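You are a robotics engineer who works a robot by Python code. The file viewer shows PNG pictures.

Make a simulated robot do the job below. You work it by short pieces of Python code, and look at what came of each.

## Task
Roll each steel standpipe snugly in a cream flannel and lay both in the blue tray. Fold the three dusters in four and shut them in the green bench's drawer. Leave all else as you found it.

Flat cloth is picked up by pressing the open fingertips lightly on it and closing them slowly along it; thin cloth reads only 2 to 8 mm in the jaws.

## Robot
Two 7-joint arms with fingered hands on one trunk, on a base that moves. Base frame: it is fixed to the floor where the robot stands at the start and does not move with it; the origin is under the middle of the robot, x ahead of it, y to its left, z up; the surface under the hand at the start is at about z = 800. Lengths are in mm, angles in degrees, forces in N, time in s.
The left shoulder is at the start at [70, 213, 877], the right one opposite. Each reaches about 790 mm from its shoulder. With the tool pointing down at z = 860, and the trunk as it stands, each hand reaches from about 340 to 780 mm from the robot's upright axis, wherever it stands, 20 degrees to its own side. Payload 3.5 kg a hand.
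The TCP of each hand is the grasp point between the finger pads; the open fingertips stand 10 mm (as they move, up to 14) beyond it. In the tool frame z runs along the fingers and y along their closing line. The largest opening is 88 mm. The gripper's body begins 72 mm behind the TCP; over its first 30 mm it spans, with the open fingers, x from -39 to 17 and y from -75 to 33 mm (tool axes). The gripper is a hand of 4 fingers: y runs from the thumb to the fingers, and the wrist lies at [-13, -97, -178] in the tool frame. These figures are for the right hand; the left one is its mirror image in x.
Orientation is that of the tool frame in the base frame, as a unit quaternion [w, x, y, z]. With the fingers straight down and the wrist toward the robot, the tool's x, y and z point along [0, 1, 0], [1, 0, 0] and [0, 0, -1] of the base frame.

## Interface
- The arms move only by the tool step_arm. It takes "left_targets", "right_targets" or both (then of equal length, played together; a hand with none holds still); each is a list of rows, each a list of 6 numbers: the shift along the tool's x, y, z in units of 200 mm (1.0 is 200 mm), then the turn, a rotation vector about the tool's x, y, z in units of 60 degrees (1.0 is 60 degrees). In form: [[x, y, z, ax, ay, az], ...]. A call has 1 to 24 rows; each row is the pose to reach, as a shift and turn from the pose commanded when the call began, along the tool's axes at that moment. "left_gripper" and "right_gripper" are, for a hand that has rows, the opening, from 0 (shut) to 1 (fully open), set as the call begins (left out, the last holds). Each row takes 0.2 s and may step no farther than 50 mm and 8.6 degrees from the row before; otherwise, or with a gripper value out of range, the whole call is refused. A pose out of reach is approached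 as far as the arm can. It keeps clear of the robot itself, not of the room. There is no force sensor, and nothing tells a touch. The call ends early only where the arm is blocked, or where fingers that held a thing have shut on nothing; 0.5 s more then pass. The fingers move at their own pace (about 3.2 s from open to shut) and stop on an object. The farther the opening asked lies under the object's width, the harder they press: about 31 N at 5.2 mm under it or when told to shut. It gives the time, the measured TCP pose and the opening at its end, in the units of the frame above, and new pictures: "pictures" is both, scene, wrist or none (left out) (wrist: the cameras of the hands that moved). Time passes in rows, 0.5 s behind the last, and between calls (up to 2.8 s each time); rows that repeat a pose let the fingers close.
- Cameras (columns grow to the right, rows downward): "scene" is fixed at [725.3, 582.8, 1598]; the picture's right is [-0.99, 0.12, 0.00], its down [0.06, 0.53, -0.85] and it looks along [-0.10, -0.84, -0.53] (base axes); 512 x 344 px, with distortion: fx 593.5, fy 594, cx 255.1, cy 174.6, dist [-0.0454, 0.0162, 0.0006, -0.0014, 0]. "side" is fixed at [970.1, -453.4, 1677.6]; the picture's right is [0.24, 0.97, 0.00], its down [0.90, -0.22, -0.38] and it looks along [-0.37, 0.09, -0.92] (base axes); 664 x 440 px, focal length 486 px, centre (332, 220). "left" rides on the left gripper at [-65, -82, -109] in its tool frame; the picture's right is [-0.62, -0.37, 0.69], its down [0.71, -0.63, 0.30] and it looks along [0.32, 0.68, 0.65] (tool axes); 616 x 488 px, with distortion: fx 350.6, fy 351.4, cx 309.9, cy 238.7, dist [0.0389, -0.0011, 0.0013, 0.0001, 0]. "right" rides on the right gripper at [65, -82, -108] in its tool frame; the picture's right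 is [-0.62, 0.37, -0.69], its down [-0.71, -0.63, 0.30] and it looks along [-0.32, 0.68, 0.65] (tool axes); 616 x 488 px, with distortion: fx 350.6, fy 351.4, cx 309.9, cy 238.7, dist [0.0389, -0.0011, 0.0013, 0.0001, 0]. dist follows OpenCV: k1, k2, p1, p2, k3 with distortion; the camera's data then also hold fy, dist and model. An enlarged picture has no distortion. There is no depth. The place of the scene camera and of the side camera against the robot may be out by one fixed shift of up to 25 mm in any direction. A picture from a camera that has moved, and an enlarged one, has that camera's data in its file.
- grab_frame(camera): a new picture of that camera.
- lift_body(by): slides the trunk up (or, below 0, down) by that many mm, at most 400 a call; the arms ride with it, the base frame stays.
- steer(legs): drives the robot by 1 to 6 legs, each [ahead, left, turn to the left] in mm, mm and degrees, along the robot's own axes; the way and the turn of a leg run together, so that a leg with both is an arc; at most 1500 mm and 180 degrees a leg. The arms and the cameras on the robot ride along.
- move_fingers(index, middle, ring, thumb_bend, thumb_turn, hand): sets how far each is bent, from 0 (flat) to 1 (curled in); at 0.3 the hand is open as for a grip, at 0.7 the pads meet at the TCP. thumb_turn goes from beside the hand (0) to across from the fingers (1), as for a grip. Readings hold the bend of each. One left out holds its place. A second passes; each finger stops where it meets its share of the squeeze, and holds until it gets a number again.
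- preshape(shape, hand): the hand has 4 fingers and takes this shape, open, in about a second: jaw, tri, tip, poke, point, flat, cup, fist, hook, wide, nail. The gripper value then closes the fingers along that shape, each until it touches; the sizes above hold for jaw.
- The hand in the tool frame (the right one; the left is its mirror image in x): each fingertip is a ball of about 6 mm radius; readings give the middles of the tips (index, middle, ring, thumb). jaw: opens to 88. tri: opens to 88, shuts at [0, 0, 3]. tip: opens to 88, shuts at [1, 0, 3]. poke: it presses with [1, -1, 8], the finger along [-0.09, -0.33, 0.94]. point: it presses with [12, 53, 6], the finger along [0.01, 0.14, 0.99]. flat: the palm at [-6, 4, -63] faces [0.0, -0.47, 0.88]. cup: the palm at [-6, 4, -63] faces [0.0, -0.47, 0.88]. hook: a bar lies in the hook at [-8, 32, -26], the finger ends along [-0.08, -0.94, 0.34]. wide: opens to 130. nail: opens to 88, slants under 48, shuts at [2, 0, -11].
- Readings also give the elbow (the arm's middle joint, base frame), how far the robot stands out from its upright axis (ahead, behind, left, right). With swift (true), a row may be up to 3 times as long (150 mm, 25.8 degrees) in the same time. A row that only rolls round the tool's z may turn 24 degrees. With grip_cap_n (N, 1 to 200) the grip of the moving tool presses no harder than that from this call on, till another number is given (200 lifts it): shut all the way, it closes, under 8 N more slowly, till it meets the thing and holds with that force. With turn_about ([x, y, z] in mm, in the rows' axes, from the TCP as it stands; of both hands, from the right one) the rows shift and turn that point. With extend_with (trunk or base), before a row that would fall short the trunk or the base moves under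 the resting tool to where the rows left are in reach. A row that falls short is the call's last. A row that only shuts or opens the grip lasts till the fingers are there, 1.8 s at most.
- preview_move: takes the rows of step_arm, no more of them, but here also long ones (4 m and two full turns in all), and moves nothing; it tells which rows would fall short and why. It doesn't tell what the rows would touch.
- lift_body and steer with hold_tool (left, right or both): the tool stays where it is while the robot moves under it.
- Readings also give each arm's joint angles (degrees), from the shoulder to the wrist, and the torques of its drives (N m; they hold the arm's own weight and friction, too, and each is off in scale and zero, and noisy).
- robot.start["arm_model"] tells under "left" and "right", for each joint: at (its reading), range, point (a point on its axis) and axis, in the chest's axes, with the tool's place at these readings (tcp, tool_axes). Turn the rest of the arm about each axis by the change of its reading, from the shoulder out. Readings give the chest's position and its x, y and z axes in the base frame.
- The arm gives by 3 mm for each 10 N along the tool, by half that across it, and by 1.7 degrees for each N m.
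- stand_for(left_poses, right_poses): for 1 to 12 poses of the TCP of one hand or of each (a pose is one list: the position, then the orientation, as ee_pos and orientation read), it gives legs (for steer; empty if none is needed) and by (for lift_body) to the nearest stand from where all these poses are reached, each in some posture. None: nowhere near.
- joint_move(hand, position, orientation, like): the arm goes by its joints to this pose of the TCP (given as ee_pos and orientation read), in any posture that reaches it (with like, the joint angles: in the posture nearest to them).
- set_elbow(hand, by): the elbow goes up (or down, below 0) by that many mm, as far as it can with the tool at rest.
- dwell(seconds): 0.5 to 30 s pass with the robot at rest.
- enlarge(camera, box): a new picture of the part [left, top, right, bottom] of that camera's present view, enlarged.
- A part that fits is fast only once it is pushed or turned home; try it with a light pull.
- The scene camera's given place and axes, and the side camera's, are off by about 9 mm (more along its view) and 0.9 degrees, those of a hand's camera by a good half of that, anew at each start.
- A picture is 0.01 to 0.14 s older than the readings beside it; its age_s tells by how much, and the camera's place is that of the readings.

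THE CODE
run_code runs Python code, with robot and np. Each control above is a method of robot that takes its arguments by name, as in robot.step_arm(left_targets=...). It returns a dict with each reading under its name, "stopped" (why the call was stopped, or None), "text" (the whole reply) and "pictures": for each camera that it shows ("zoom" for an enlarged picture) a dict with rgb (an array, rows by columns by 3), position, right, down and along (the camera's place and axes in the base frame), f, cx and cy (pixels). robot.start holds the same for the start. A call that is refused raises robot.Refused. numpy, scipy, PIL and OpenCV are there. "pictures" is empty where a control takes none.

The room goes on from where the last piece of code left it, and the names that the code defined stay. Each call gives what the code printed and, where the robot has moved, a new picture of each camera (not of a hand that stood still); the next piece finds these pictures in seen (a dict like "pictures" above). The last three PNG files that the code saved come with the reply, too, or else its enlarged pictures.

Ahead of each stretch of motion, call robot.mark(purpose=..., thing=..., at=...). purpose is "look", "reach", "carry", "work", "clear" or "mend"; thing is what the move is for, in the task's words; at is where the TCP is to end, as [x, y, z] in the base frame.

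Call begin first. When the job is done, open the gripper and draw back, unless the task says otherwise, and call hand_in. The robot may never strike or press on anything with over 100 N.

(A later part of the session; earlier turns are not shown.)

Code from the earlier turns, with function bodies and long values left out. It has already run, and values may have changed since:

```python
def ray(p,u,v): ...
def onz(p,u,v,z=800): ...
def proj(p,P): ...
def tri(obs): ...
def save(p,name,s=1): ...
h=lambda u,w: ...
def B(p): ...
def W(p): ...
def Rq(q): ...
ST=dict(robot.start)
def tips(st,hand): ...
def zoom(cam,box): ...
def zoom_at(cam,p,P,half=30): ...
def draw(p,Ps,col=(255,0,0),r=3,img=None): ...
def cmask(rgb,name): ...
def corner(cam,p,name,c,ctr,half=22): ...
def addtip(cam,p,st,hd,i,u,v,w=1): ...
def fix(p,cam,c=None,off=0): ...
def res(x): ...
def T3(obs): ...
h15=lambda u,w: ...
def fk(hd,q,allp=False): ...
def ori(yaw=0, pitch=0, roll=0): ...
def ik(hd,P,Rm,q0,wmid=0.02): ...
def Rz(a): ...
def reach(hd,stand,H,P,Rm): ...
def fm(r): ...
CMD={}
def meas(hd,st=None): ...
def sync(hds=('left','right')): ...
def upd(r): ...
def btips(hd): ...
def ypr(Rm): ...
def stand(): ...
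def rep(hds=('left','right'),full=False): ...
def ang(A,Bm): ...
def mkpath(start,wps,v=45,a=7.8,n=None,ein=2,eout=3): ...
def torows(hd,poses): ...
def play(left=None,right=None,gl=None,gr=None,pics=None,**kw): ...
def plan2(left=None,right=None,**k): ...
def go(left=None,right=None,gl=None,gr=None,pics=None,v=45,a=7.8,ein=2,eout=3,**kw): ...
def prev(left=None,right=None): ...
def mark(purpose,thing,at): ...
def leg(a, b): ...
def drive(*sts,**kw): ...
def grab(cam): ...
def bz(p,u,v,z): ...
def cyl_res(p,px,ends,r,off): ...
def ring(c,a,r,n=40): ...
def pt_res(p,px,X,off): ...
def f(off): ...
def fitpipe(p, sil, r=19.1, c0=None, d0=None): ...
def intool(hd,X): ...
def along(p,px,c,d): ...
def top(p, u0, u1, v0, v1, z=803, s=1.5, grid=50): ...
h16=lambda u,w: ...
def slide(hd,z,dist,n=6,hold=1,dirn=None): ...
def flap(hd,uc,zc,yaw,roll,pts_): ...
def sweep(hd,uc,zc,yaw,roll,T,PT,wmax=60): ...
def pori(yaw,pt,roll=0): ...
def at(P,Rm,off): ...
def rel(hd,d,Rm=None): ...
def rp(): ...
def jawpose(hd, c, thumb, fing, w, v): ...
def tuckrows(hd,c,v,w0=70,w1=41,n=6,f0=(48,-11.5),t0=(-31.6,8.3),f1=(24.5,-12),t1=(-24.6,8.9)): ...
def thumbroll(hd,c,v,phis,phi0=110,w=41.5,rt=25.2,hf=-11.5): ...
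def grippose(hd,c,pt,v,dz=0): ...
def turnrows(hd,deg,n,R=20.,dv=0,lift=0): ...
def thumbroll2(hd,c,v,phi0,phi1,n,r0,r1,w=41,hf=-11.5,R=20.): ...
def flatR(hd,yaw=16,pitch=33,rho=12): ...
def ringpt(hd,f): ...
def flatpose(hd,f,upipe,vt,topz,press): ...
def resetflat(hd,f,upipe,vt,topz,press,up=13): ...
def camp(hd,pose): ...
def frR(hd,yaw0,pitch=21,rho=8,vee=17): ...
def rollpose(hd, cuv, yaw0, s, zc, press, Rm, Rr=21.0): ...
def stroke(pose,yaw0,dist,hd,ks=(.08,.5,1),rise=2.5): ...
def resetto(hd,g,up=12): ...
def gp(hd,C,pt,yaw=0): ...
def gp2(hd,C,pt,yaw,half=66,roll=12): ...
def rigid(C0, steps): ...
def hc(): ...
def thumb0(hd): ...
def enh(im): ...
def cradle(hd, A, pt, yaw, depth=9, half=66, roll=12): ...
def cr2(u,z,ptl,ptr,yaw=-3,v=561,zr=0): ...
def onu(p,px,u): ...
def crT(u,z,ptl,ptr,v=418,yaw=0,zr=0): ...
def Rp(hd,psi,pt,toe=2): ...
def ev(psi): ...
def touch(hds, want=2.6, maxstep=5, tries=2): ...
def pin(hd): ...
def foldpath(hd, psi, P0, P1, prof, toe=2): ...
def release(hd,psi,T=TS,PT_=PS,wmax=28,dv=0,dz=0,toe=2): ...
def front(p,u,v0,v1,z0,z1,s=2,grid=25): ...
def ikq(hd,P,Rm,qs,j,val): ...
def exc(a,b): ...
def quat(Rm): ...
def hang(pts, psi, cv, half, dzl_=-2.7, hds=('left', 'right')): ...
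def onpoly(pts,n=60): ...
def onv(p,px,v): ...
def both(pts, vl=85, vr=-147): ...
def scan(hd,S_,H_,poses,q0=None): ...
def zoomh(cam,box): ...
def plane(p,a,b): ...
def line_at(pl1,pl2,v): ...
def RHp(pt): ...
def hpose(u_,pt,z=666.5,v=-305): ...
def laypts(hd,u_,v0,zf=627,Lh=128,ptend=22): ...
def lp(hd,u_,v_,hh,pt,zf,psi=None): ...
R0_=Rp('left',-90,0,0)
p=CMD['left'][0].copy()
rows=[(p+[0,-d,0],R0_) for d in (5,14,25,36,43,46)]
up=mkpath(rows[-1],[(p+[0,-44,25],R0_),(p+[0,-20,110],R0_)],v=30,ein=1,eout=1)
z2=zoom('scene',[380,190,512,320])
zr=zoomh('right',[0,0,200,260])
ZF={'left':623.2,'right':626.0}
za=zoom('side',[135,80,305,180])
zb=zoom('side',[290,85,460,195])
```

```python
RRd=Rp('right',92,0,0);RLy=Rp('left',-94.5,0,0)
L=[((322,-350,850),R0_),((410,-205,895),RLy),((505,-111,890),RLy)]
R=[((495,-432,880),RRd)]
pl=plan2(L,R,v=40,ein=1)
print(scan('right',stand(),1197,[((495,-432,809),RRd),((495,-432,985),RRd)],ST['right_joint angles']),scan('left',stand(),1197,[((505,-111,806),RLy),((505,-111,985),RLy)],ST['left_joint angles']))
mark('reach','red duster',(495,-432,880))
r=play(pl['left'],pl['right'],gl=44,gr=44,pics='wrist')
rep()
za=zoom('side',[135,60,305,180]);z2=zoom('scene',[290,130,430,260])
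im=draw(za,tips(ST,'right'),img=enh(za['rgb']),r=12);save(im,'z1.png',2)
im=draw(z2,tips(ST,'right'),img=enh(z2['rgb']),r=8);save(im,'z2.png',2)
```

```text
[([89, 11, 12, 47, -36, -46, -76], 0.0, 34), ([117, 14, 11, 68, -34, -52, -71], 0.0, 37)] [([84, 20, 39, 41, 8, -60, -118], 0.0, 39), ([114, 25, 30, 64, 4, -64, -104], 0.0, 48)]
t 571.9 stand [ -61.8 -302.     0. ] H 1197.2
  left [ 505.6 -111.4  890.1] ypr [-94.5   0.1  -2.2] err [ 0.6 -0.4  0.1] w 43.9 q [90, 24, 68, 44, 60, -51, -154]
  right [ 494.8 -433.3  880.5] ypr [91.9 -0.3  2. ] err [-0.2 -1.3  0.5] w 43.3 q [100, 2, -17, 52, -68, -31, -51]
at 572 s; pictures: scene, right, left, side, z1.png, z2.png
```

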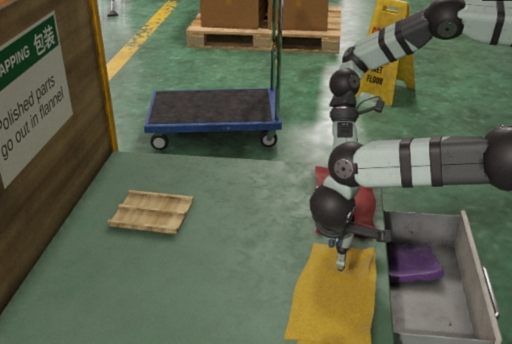

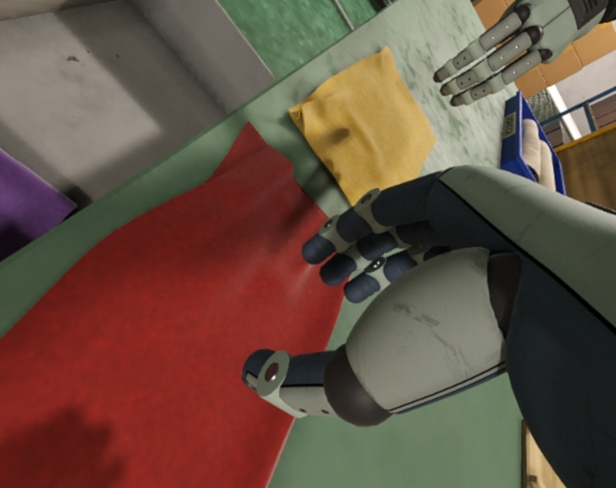

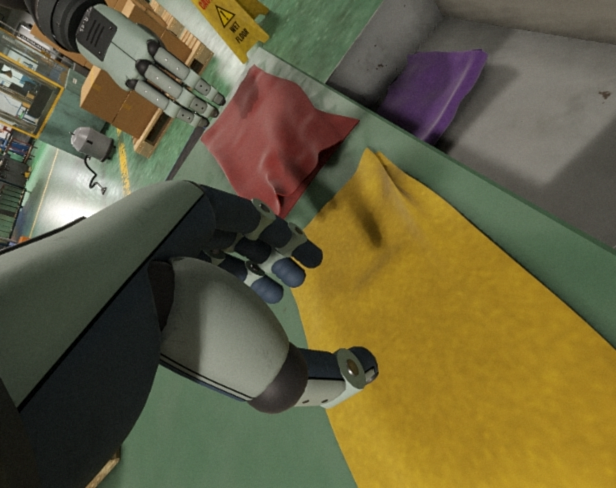

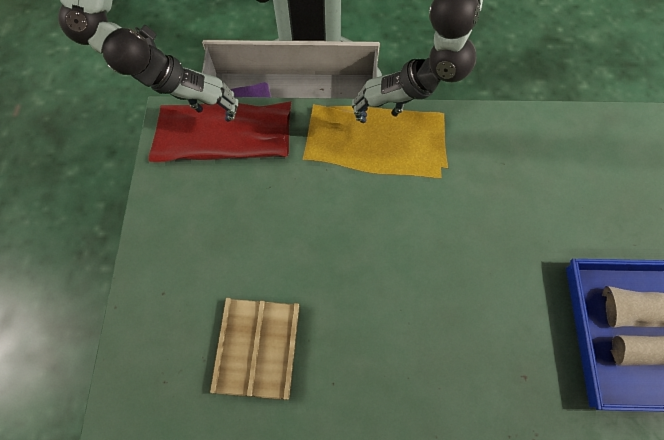

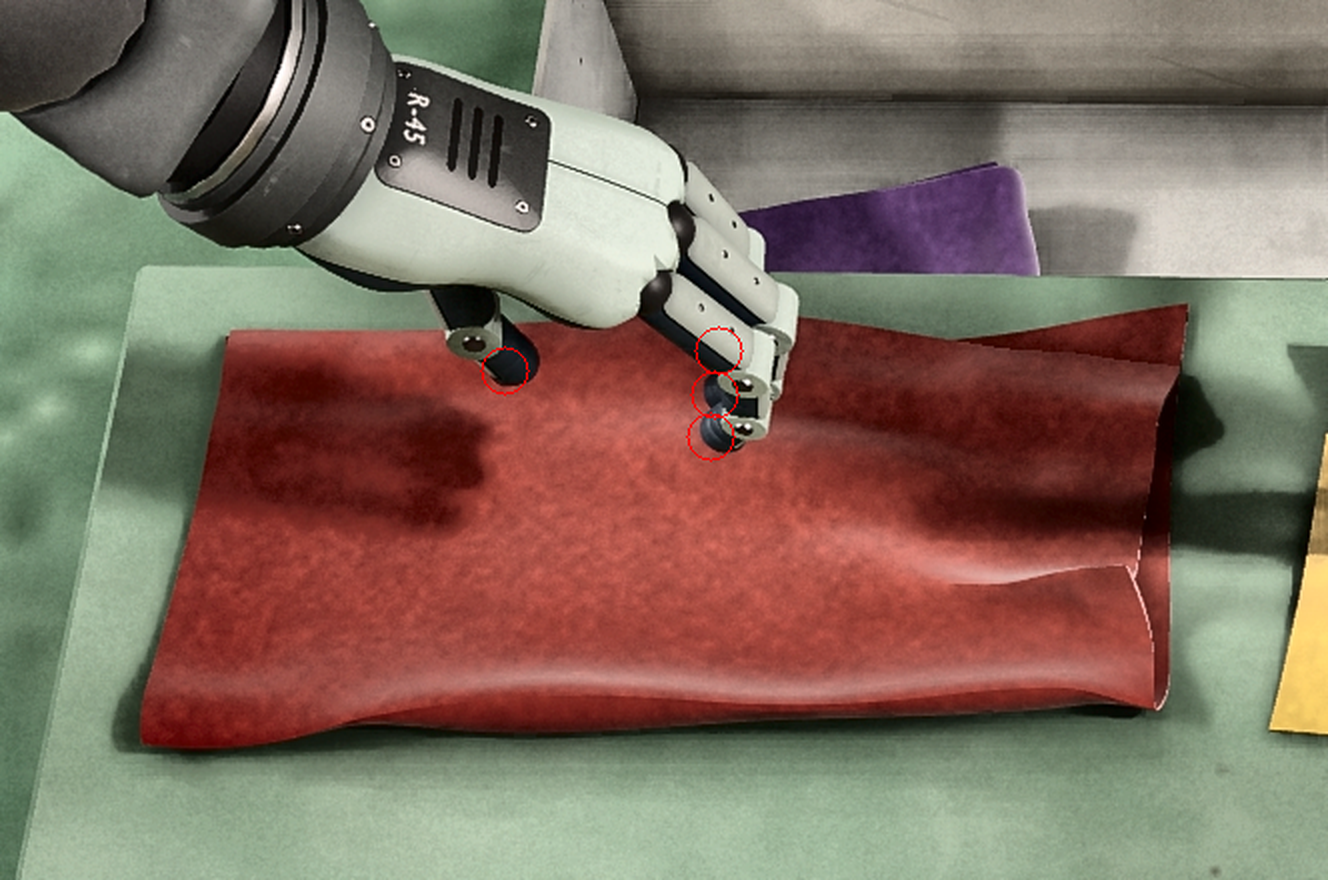

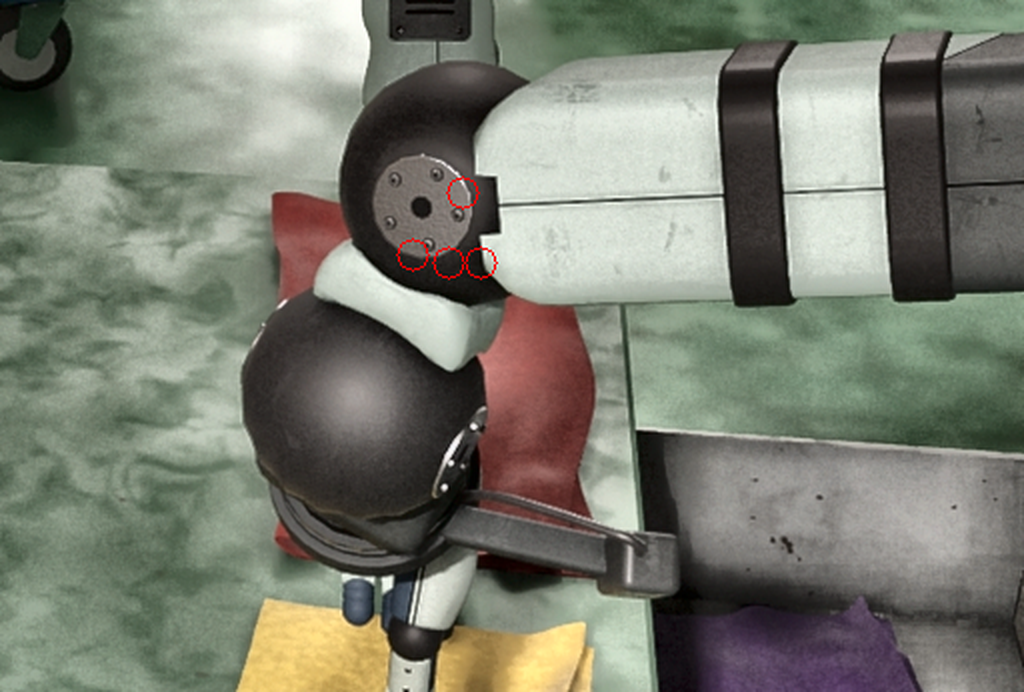

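```python
def press(hd,P,Rm,want=2.8):
    go(**{hd:[(np.array(P,float),Rm)]},v=25,eout=4)
    for k in range(4):
        e=(meas(hd)[0]-CMD[hd][0])[2];print('z',round(meas(hd)[0][2],1),'give',round(e,1))
        if e>=want-0.6: break
        play(**{hd:[rel(hd,[0,0,-(2.8 if e<1 else want-e+.6)])]})
    return (meas(hd)[0]-CMD[hd][0])[2]
mark('reach','red duster',(496,-433.5,809))
e=press('right',(496,-433.5,808.7),RRd)
rep(('right',),True)
if 2<e<6.5:
    play(right=[CMD['right']],gr=0,grip_cap_n=16)
    rep(('right',),True)
    mark('work','red duster',(496,-433.5,880))
    r=go(right=[((496,-433.5,880),RRd)],v=18,pics='wrist')
    rep(('right',),True)
za=zoom('side',[135,60,305,180]);save(enh(za['rgb']),'z1.png',2)
save(enh(zoom('left',[100,0,400,240])['rgb']),'w.png',2)
```

```text
z 812.3 give 3.6
t 573.5 stand [ -61.8 -302.     0. ] H 1197.5
  right [ 497.  -433.9  812.3] ypr [92.1 -0.1  1.7] err [ 1.  -0.4  3.6] w 43.7 q [85, 6, -10, 36, -63, -36, -52]
    tips [[5.2, 27.8, 3.1], [-9.4, 27.0, 2.9], [-23.6, 28.1, -0.5], [-0.2, -28.6, 2.6]] z [809.3 809.1 812.1 809.7] bend [0.5, 0.51, 0.5, 0.5, 1.0] tq [12.22, 0.97, -0.18, -3.53, 0.3, -0.05, 0.04]
t 576.4 stand [ -61.8 -302.     0. ] H 1197.4
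  right [ 497.4 -434.9  812.3] ypr [92.1 -0.3  1.8] err [ 1.4 -1.4  3.6] w 0.2 q [85, 6, -10, 36, -63, -36, -52]
    tips [[3.2, 3.1, 3.8], [-9.5, 4.3, 2.0], [-24.7, -2.4, 1.2], [-0.2, -8.8, 1.8]] z [808.6 810.  810.3 810.5] bend [0.7, 0.71, 0.72, 0.67, 1.0] tq [12.43, 0.13, -0.12, -3.23, 0.14, 0.39, -0.08]
t 578.2 stand [ -61.8 -302.     0. ] H 1197.1
  right [ 496.1 -434.7  880. ] ypr [91.9 -0.3  2. ] err [ 0.1 -1.2  0. ] w 0.0 q [99, 3, -17, 51, -68, -31, -51]
    tips [[4.8, 2.8, 4.2], [-8.8, 3.0, 3.3], [-24.0, -2.8, 0.2], [0.3, -7.6, 3.3]] z [876.  876.4 879.  876.8] bend [0.68, 0.71, 0.72, 0.69, 1.0] tq [15.5, 0.73, 0.11, -4.44, -0.79, 0.2, 0.08]
at 578 s; pictures: scene, right, side, z1.png, w.png
```

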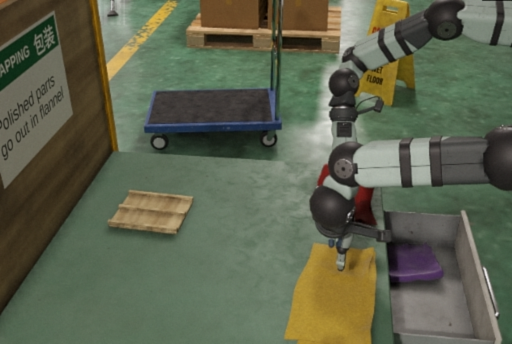

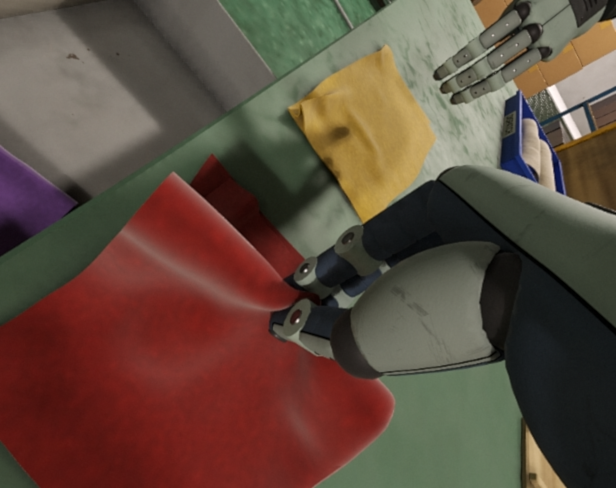

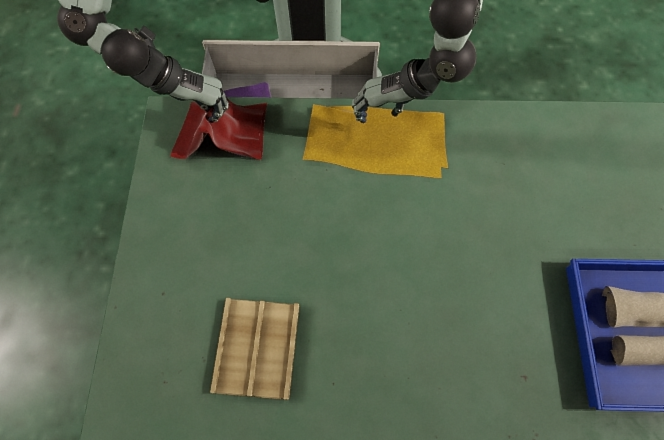

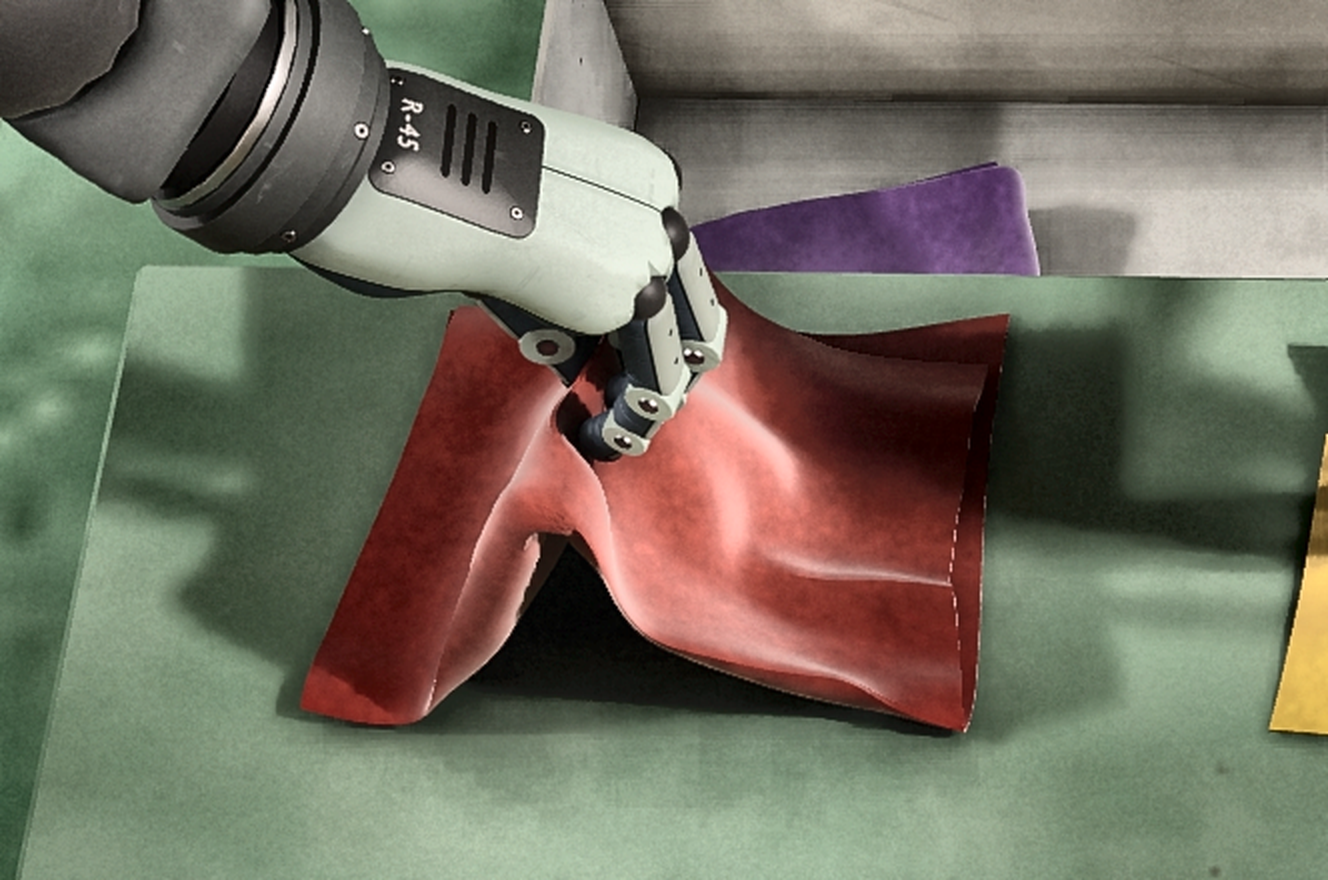

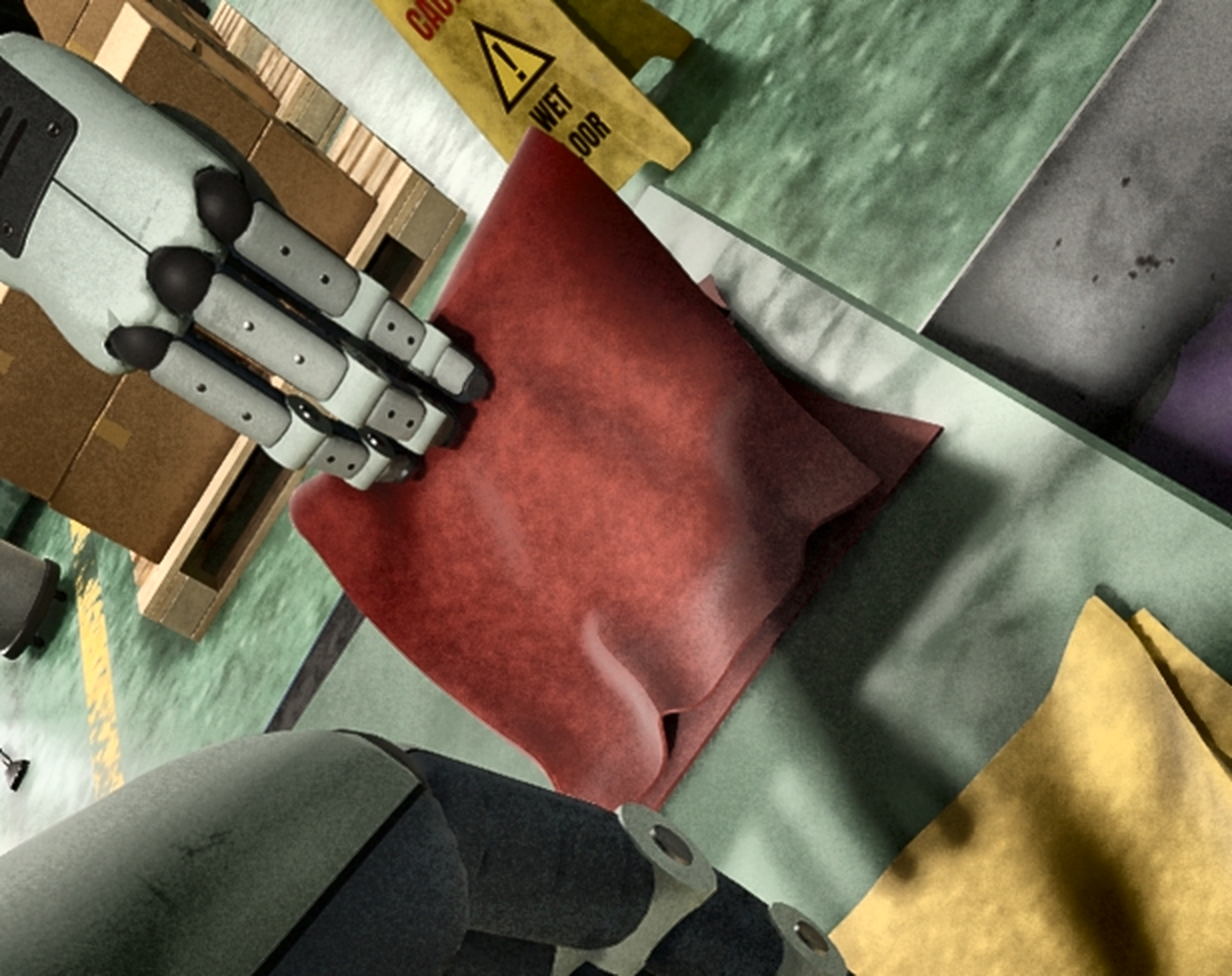

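```python
r=go(right=[((496,-433.5,925),RRd)],v=18,pics='wrist')
rep(('right',),True)
za=zoom('side',[135,60,305,180]);save(enh(za['rgb']),'z1.png',2)
save(enh(zoom('left',[100,0,400,240])['rgb']),'w.png',2)
save(enh(zoom('scene',[300,130,420,250])['rgb']),'z2.png',2)
```

```text
t 579.6 stand [ -61.8 -302.     0. ] H 1197.1
  right [ 495.7 -434.3  925.7] ypr [91.9 -0.3  2. ] err [-0.3 -0.8  0.7] w 0.0 q [106, 2, -18, 56, -70, -32, -49]
    tips [[4.8, 2.8, 4.2], [-8.8, 3.0, 3.3], [-24.0, -2.8, 0.2], [0.3, -7.6, 3.3]] z [921.7 922.1 924.7 922.5] bend [0.68, 0.71, 0.72, 0.69, 1.0] tq [15.99, 0.07, -0.49, -3.9, -0.78, 0.31, 0.07]
at 580 s; pictures: scene, right, side, z1.png, w.png, z2.png
```

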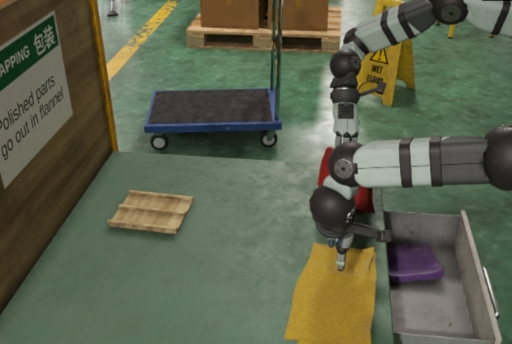

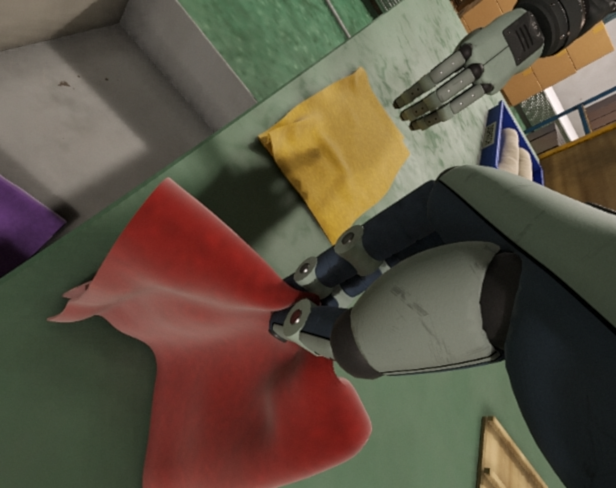

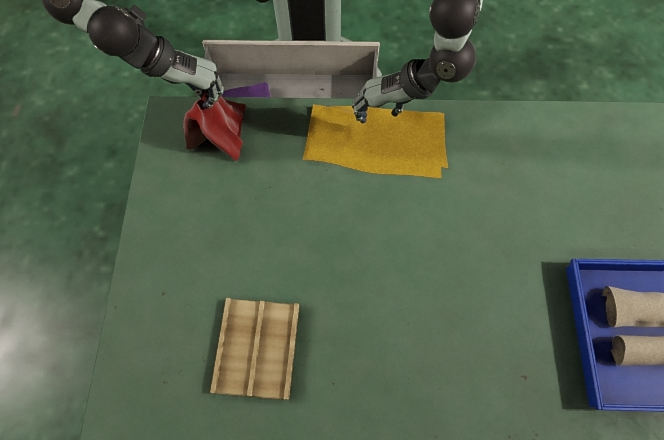

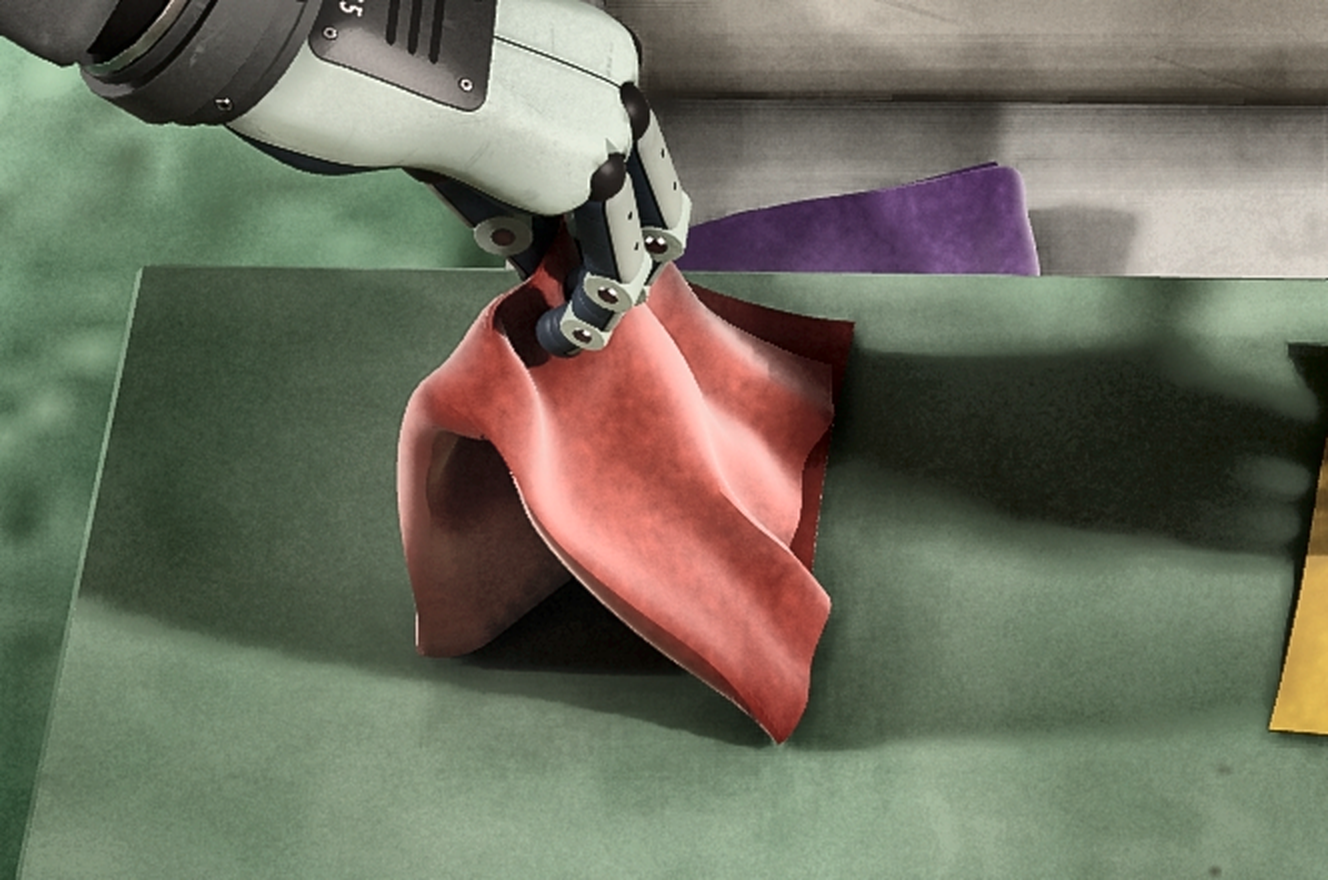

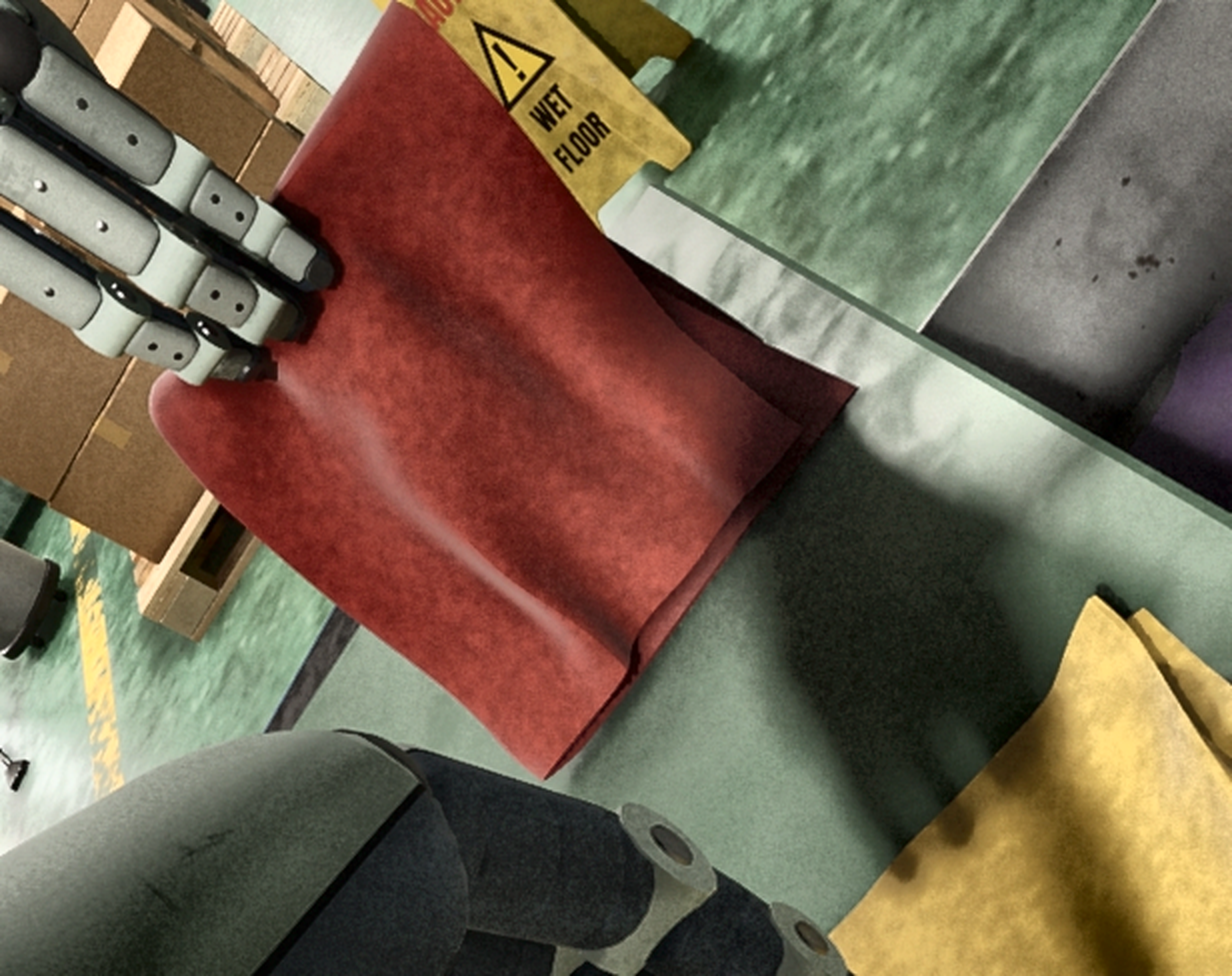

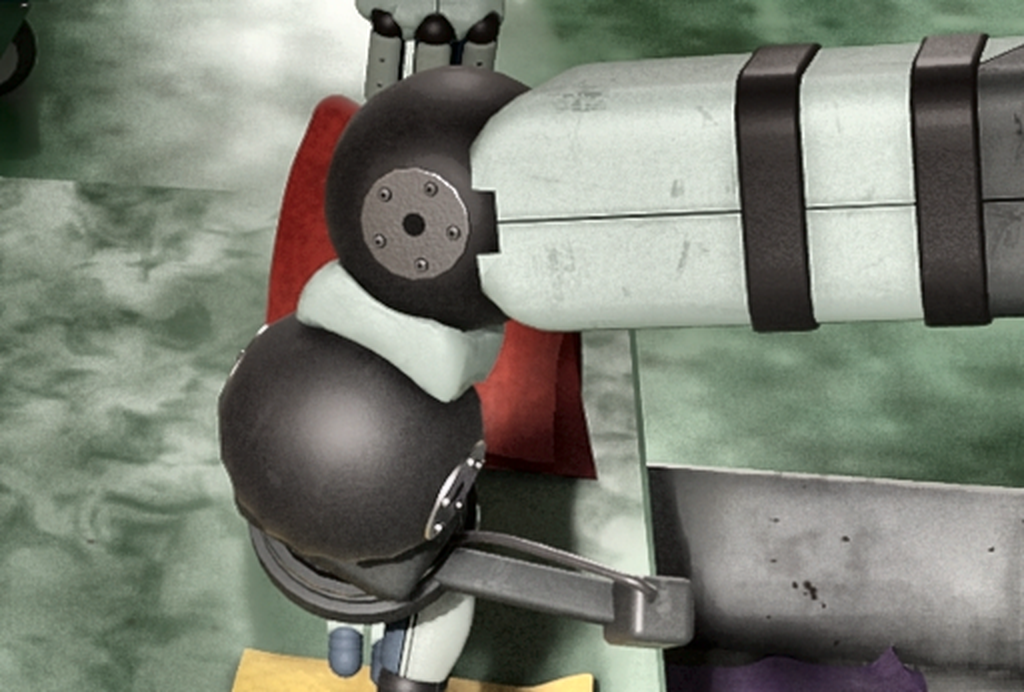

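```python
zf=ZF['right']
wp=[((478,-410,972),RRd),((365,-275,972),Rp('right',90,4,0)),lp('right',324,-185,268,12,zf),lp('right',320,-152,190,20,zf),lp('right',320,-128,152,24,zf)]
pl=plan2(None,wp,v=36,eout=3,ein=1)
wp2=[lp('right',320,-119,134,24,zf),lp('right',320,-139,117,23,zf),lp('right',320,-169,92,22,zf),lp('right',320,-197,58,22,zf),lp('right',320,-221,30,22,zf),lp('right',320,-238,18,22,zf)]
full=pl['right']+mkpath(pl['right'][-1],wp2,v=45,ein=0,eout=0)
print(len(pl['right']),len(full))
prev(None,full[:24])
```

```text
16 21
every row is in reach
right fingertips at the last pose, as now bent (base frame): [[244.0, -309.0, 644.0], [258.0, -313.0, 644.0], [271.0, -322.0, 645.0], [246.0, -320.0, 641.0]]
at 580 s; pictures: scene, side
```

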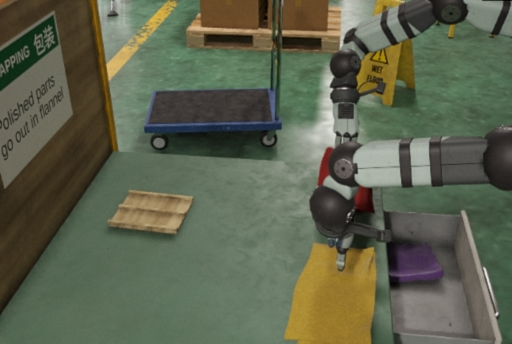

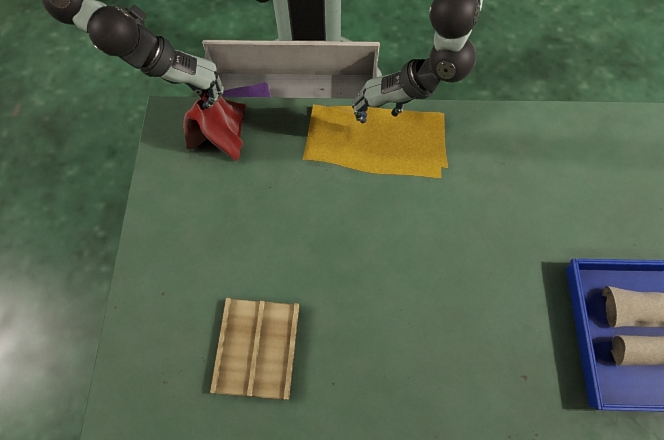

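```python
mark('carry','red duster',wp2[-1][0])
r=play(None,pl['right'],pics='wrist')
rep(('right',))
z1=zoom('side',[270,10,420,110]);z2=zoom('scene',[380,220,512,344])
save(enh(z1['rgb']),'z1.png',2);save(enh(z2['rgb']),'z2.png',2)
save(enh(grab('left')['rgb']),'w.png',2)
```

```text
t 584.3 stand [ -61.8 -302.     0. ] H 1196.3
  right [ 320.3 -130.3  780.1] ypr [90.1 23.8  1.9] err [ 0.2 -1.1 -0.6] w 0.0 q [85, -14, 17, 76, -42, 2, -77]
at 585 s; pictures: scene, right, side, z1.png, z2.png, w.png
```

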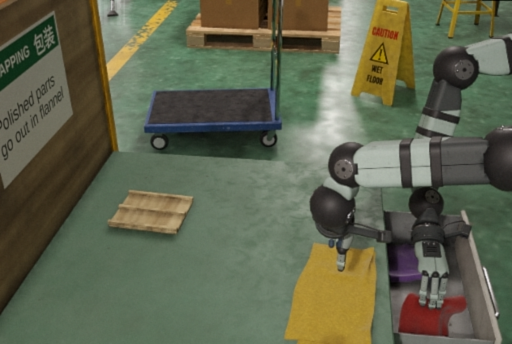

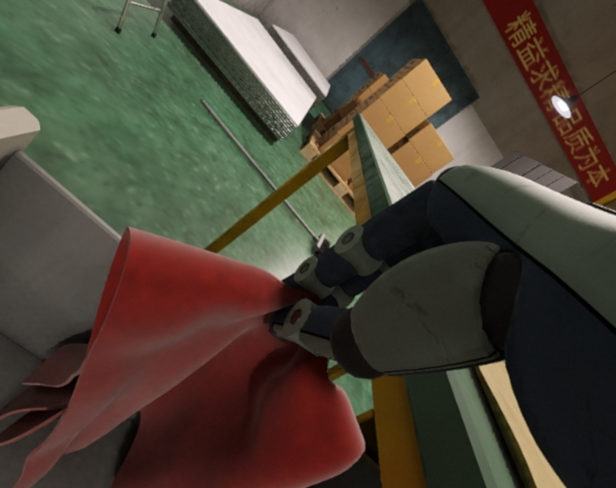

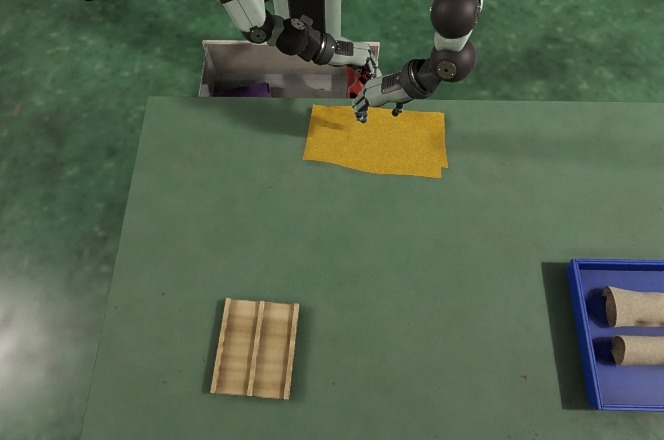

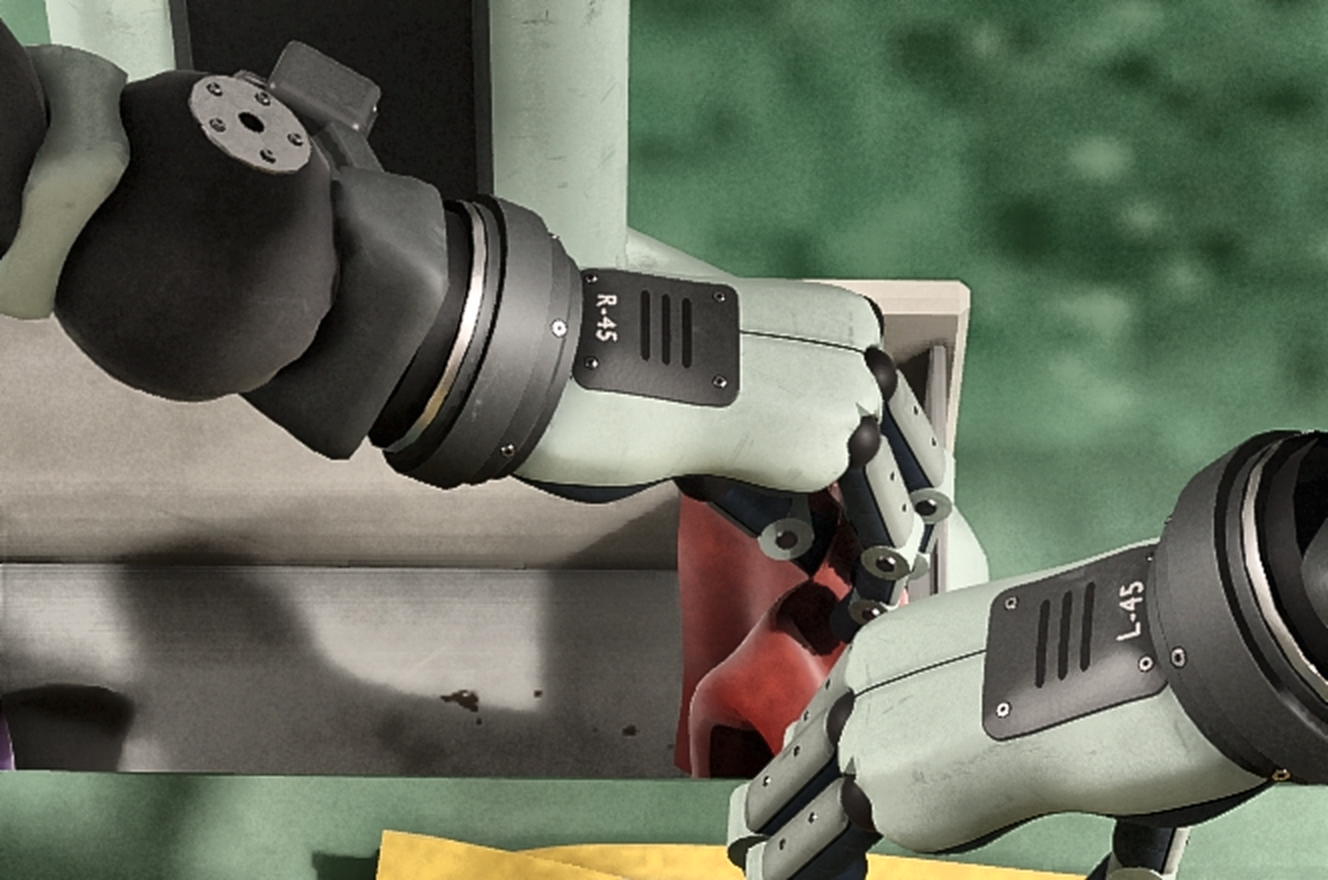

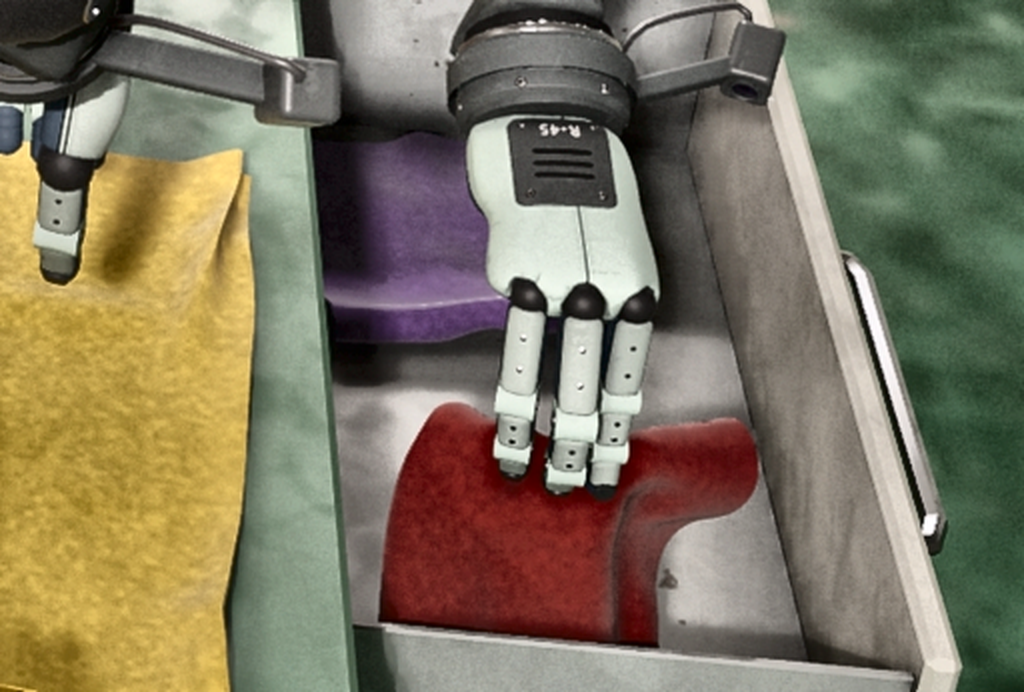

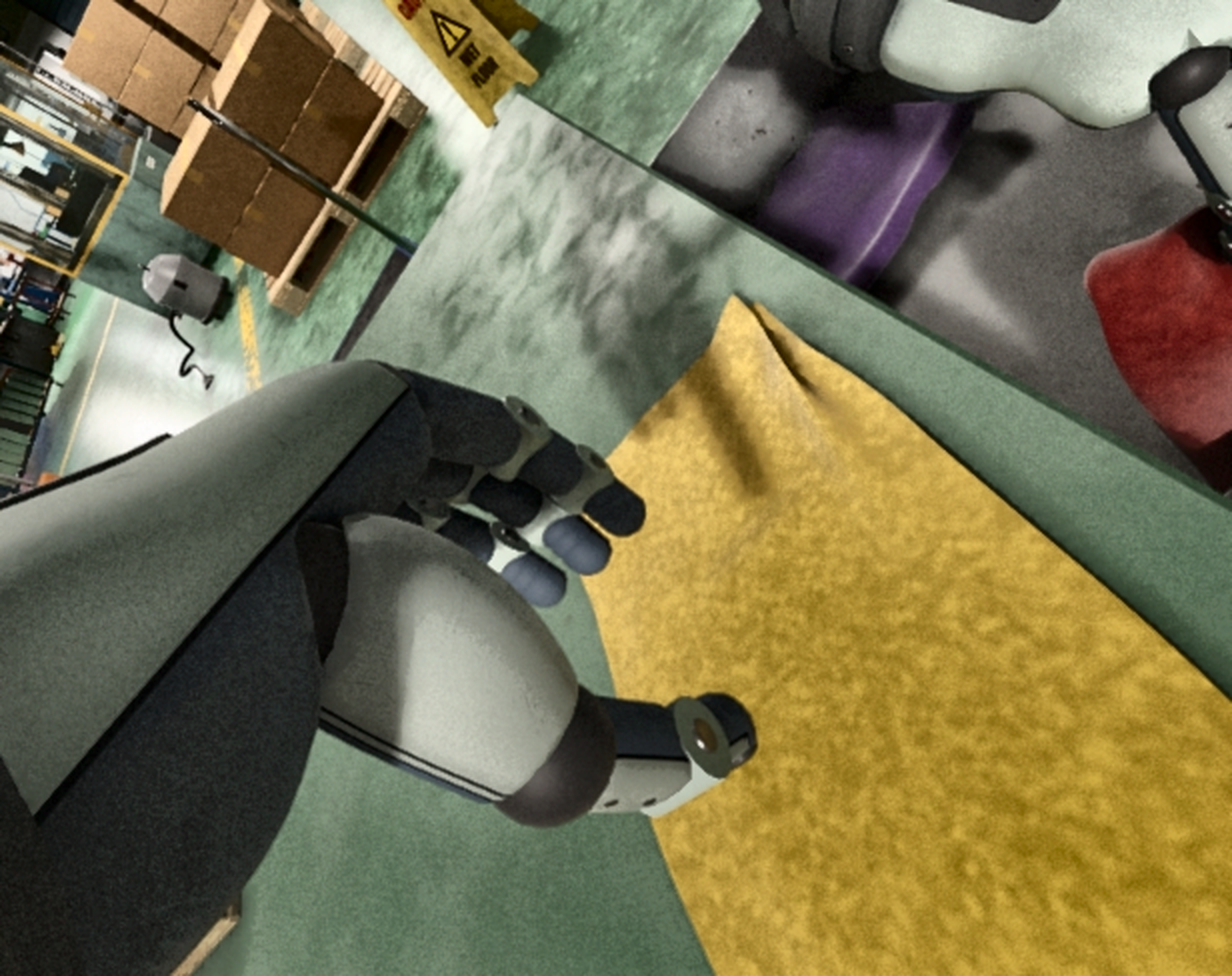

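```python
r=go(right=wp2,v=18,ein=1,eout=2,pics='wrist')
rep(('right',),True)
z1=zoom('side',[270,10,420,110]);z2=zoom('scene',[380,220,512,344])
save(enh(z1['rgb']),'z1.png',2);save(enh(z2['rgb']),'z2.png',2)
save(enh(zoom('left',[380,0,616,280])['rgb']),'w.png',2)
```

```text
t 587.7 stand [ -61.8 -302.     0. ] H 1197.8
  right [ 320.  -241.4  646.2] ypr [90.1 22.1  1.9] err [-0.1 -2.2 -0.6] w 0.0 q [58, -1, 14, 46, -48, -14, -84]
    tips [[4.8, 2.8, 4.2], [-9.8, 3.0, 3.1], [-24.0, -2.8, 0.2], [0.3, -7.6, 3.3]] z [643.5 644.1 644.2 640.3] bend [0.68, 0.71, 0.72, 0.7, 1.0] tq [10.67, -0.74, 1.71, -1.41, -1.31, 0.11, 0.01]
at 588 s; pictures: scene, right, side, z1.png, z2.png, w.png
```

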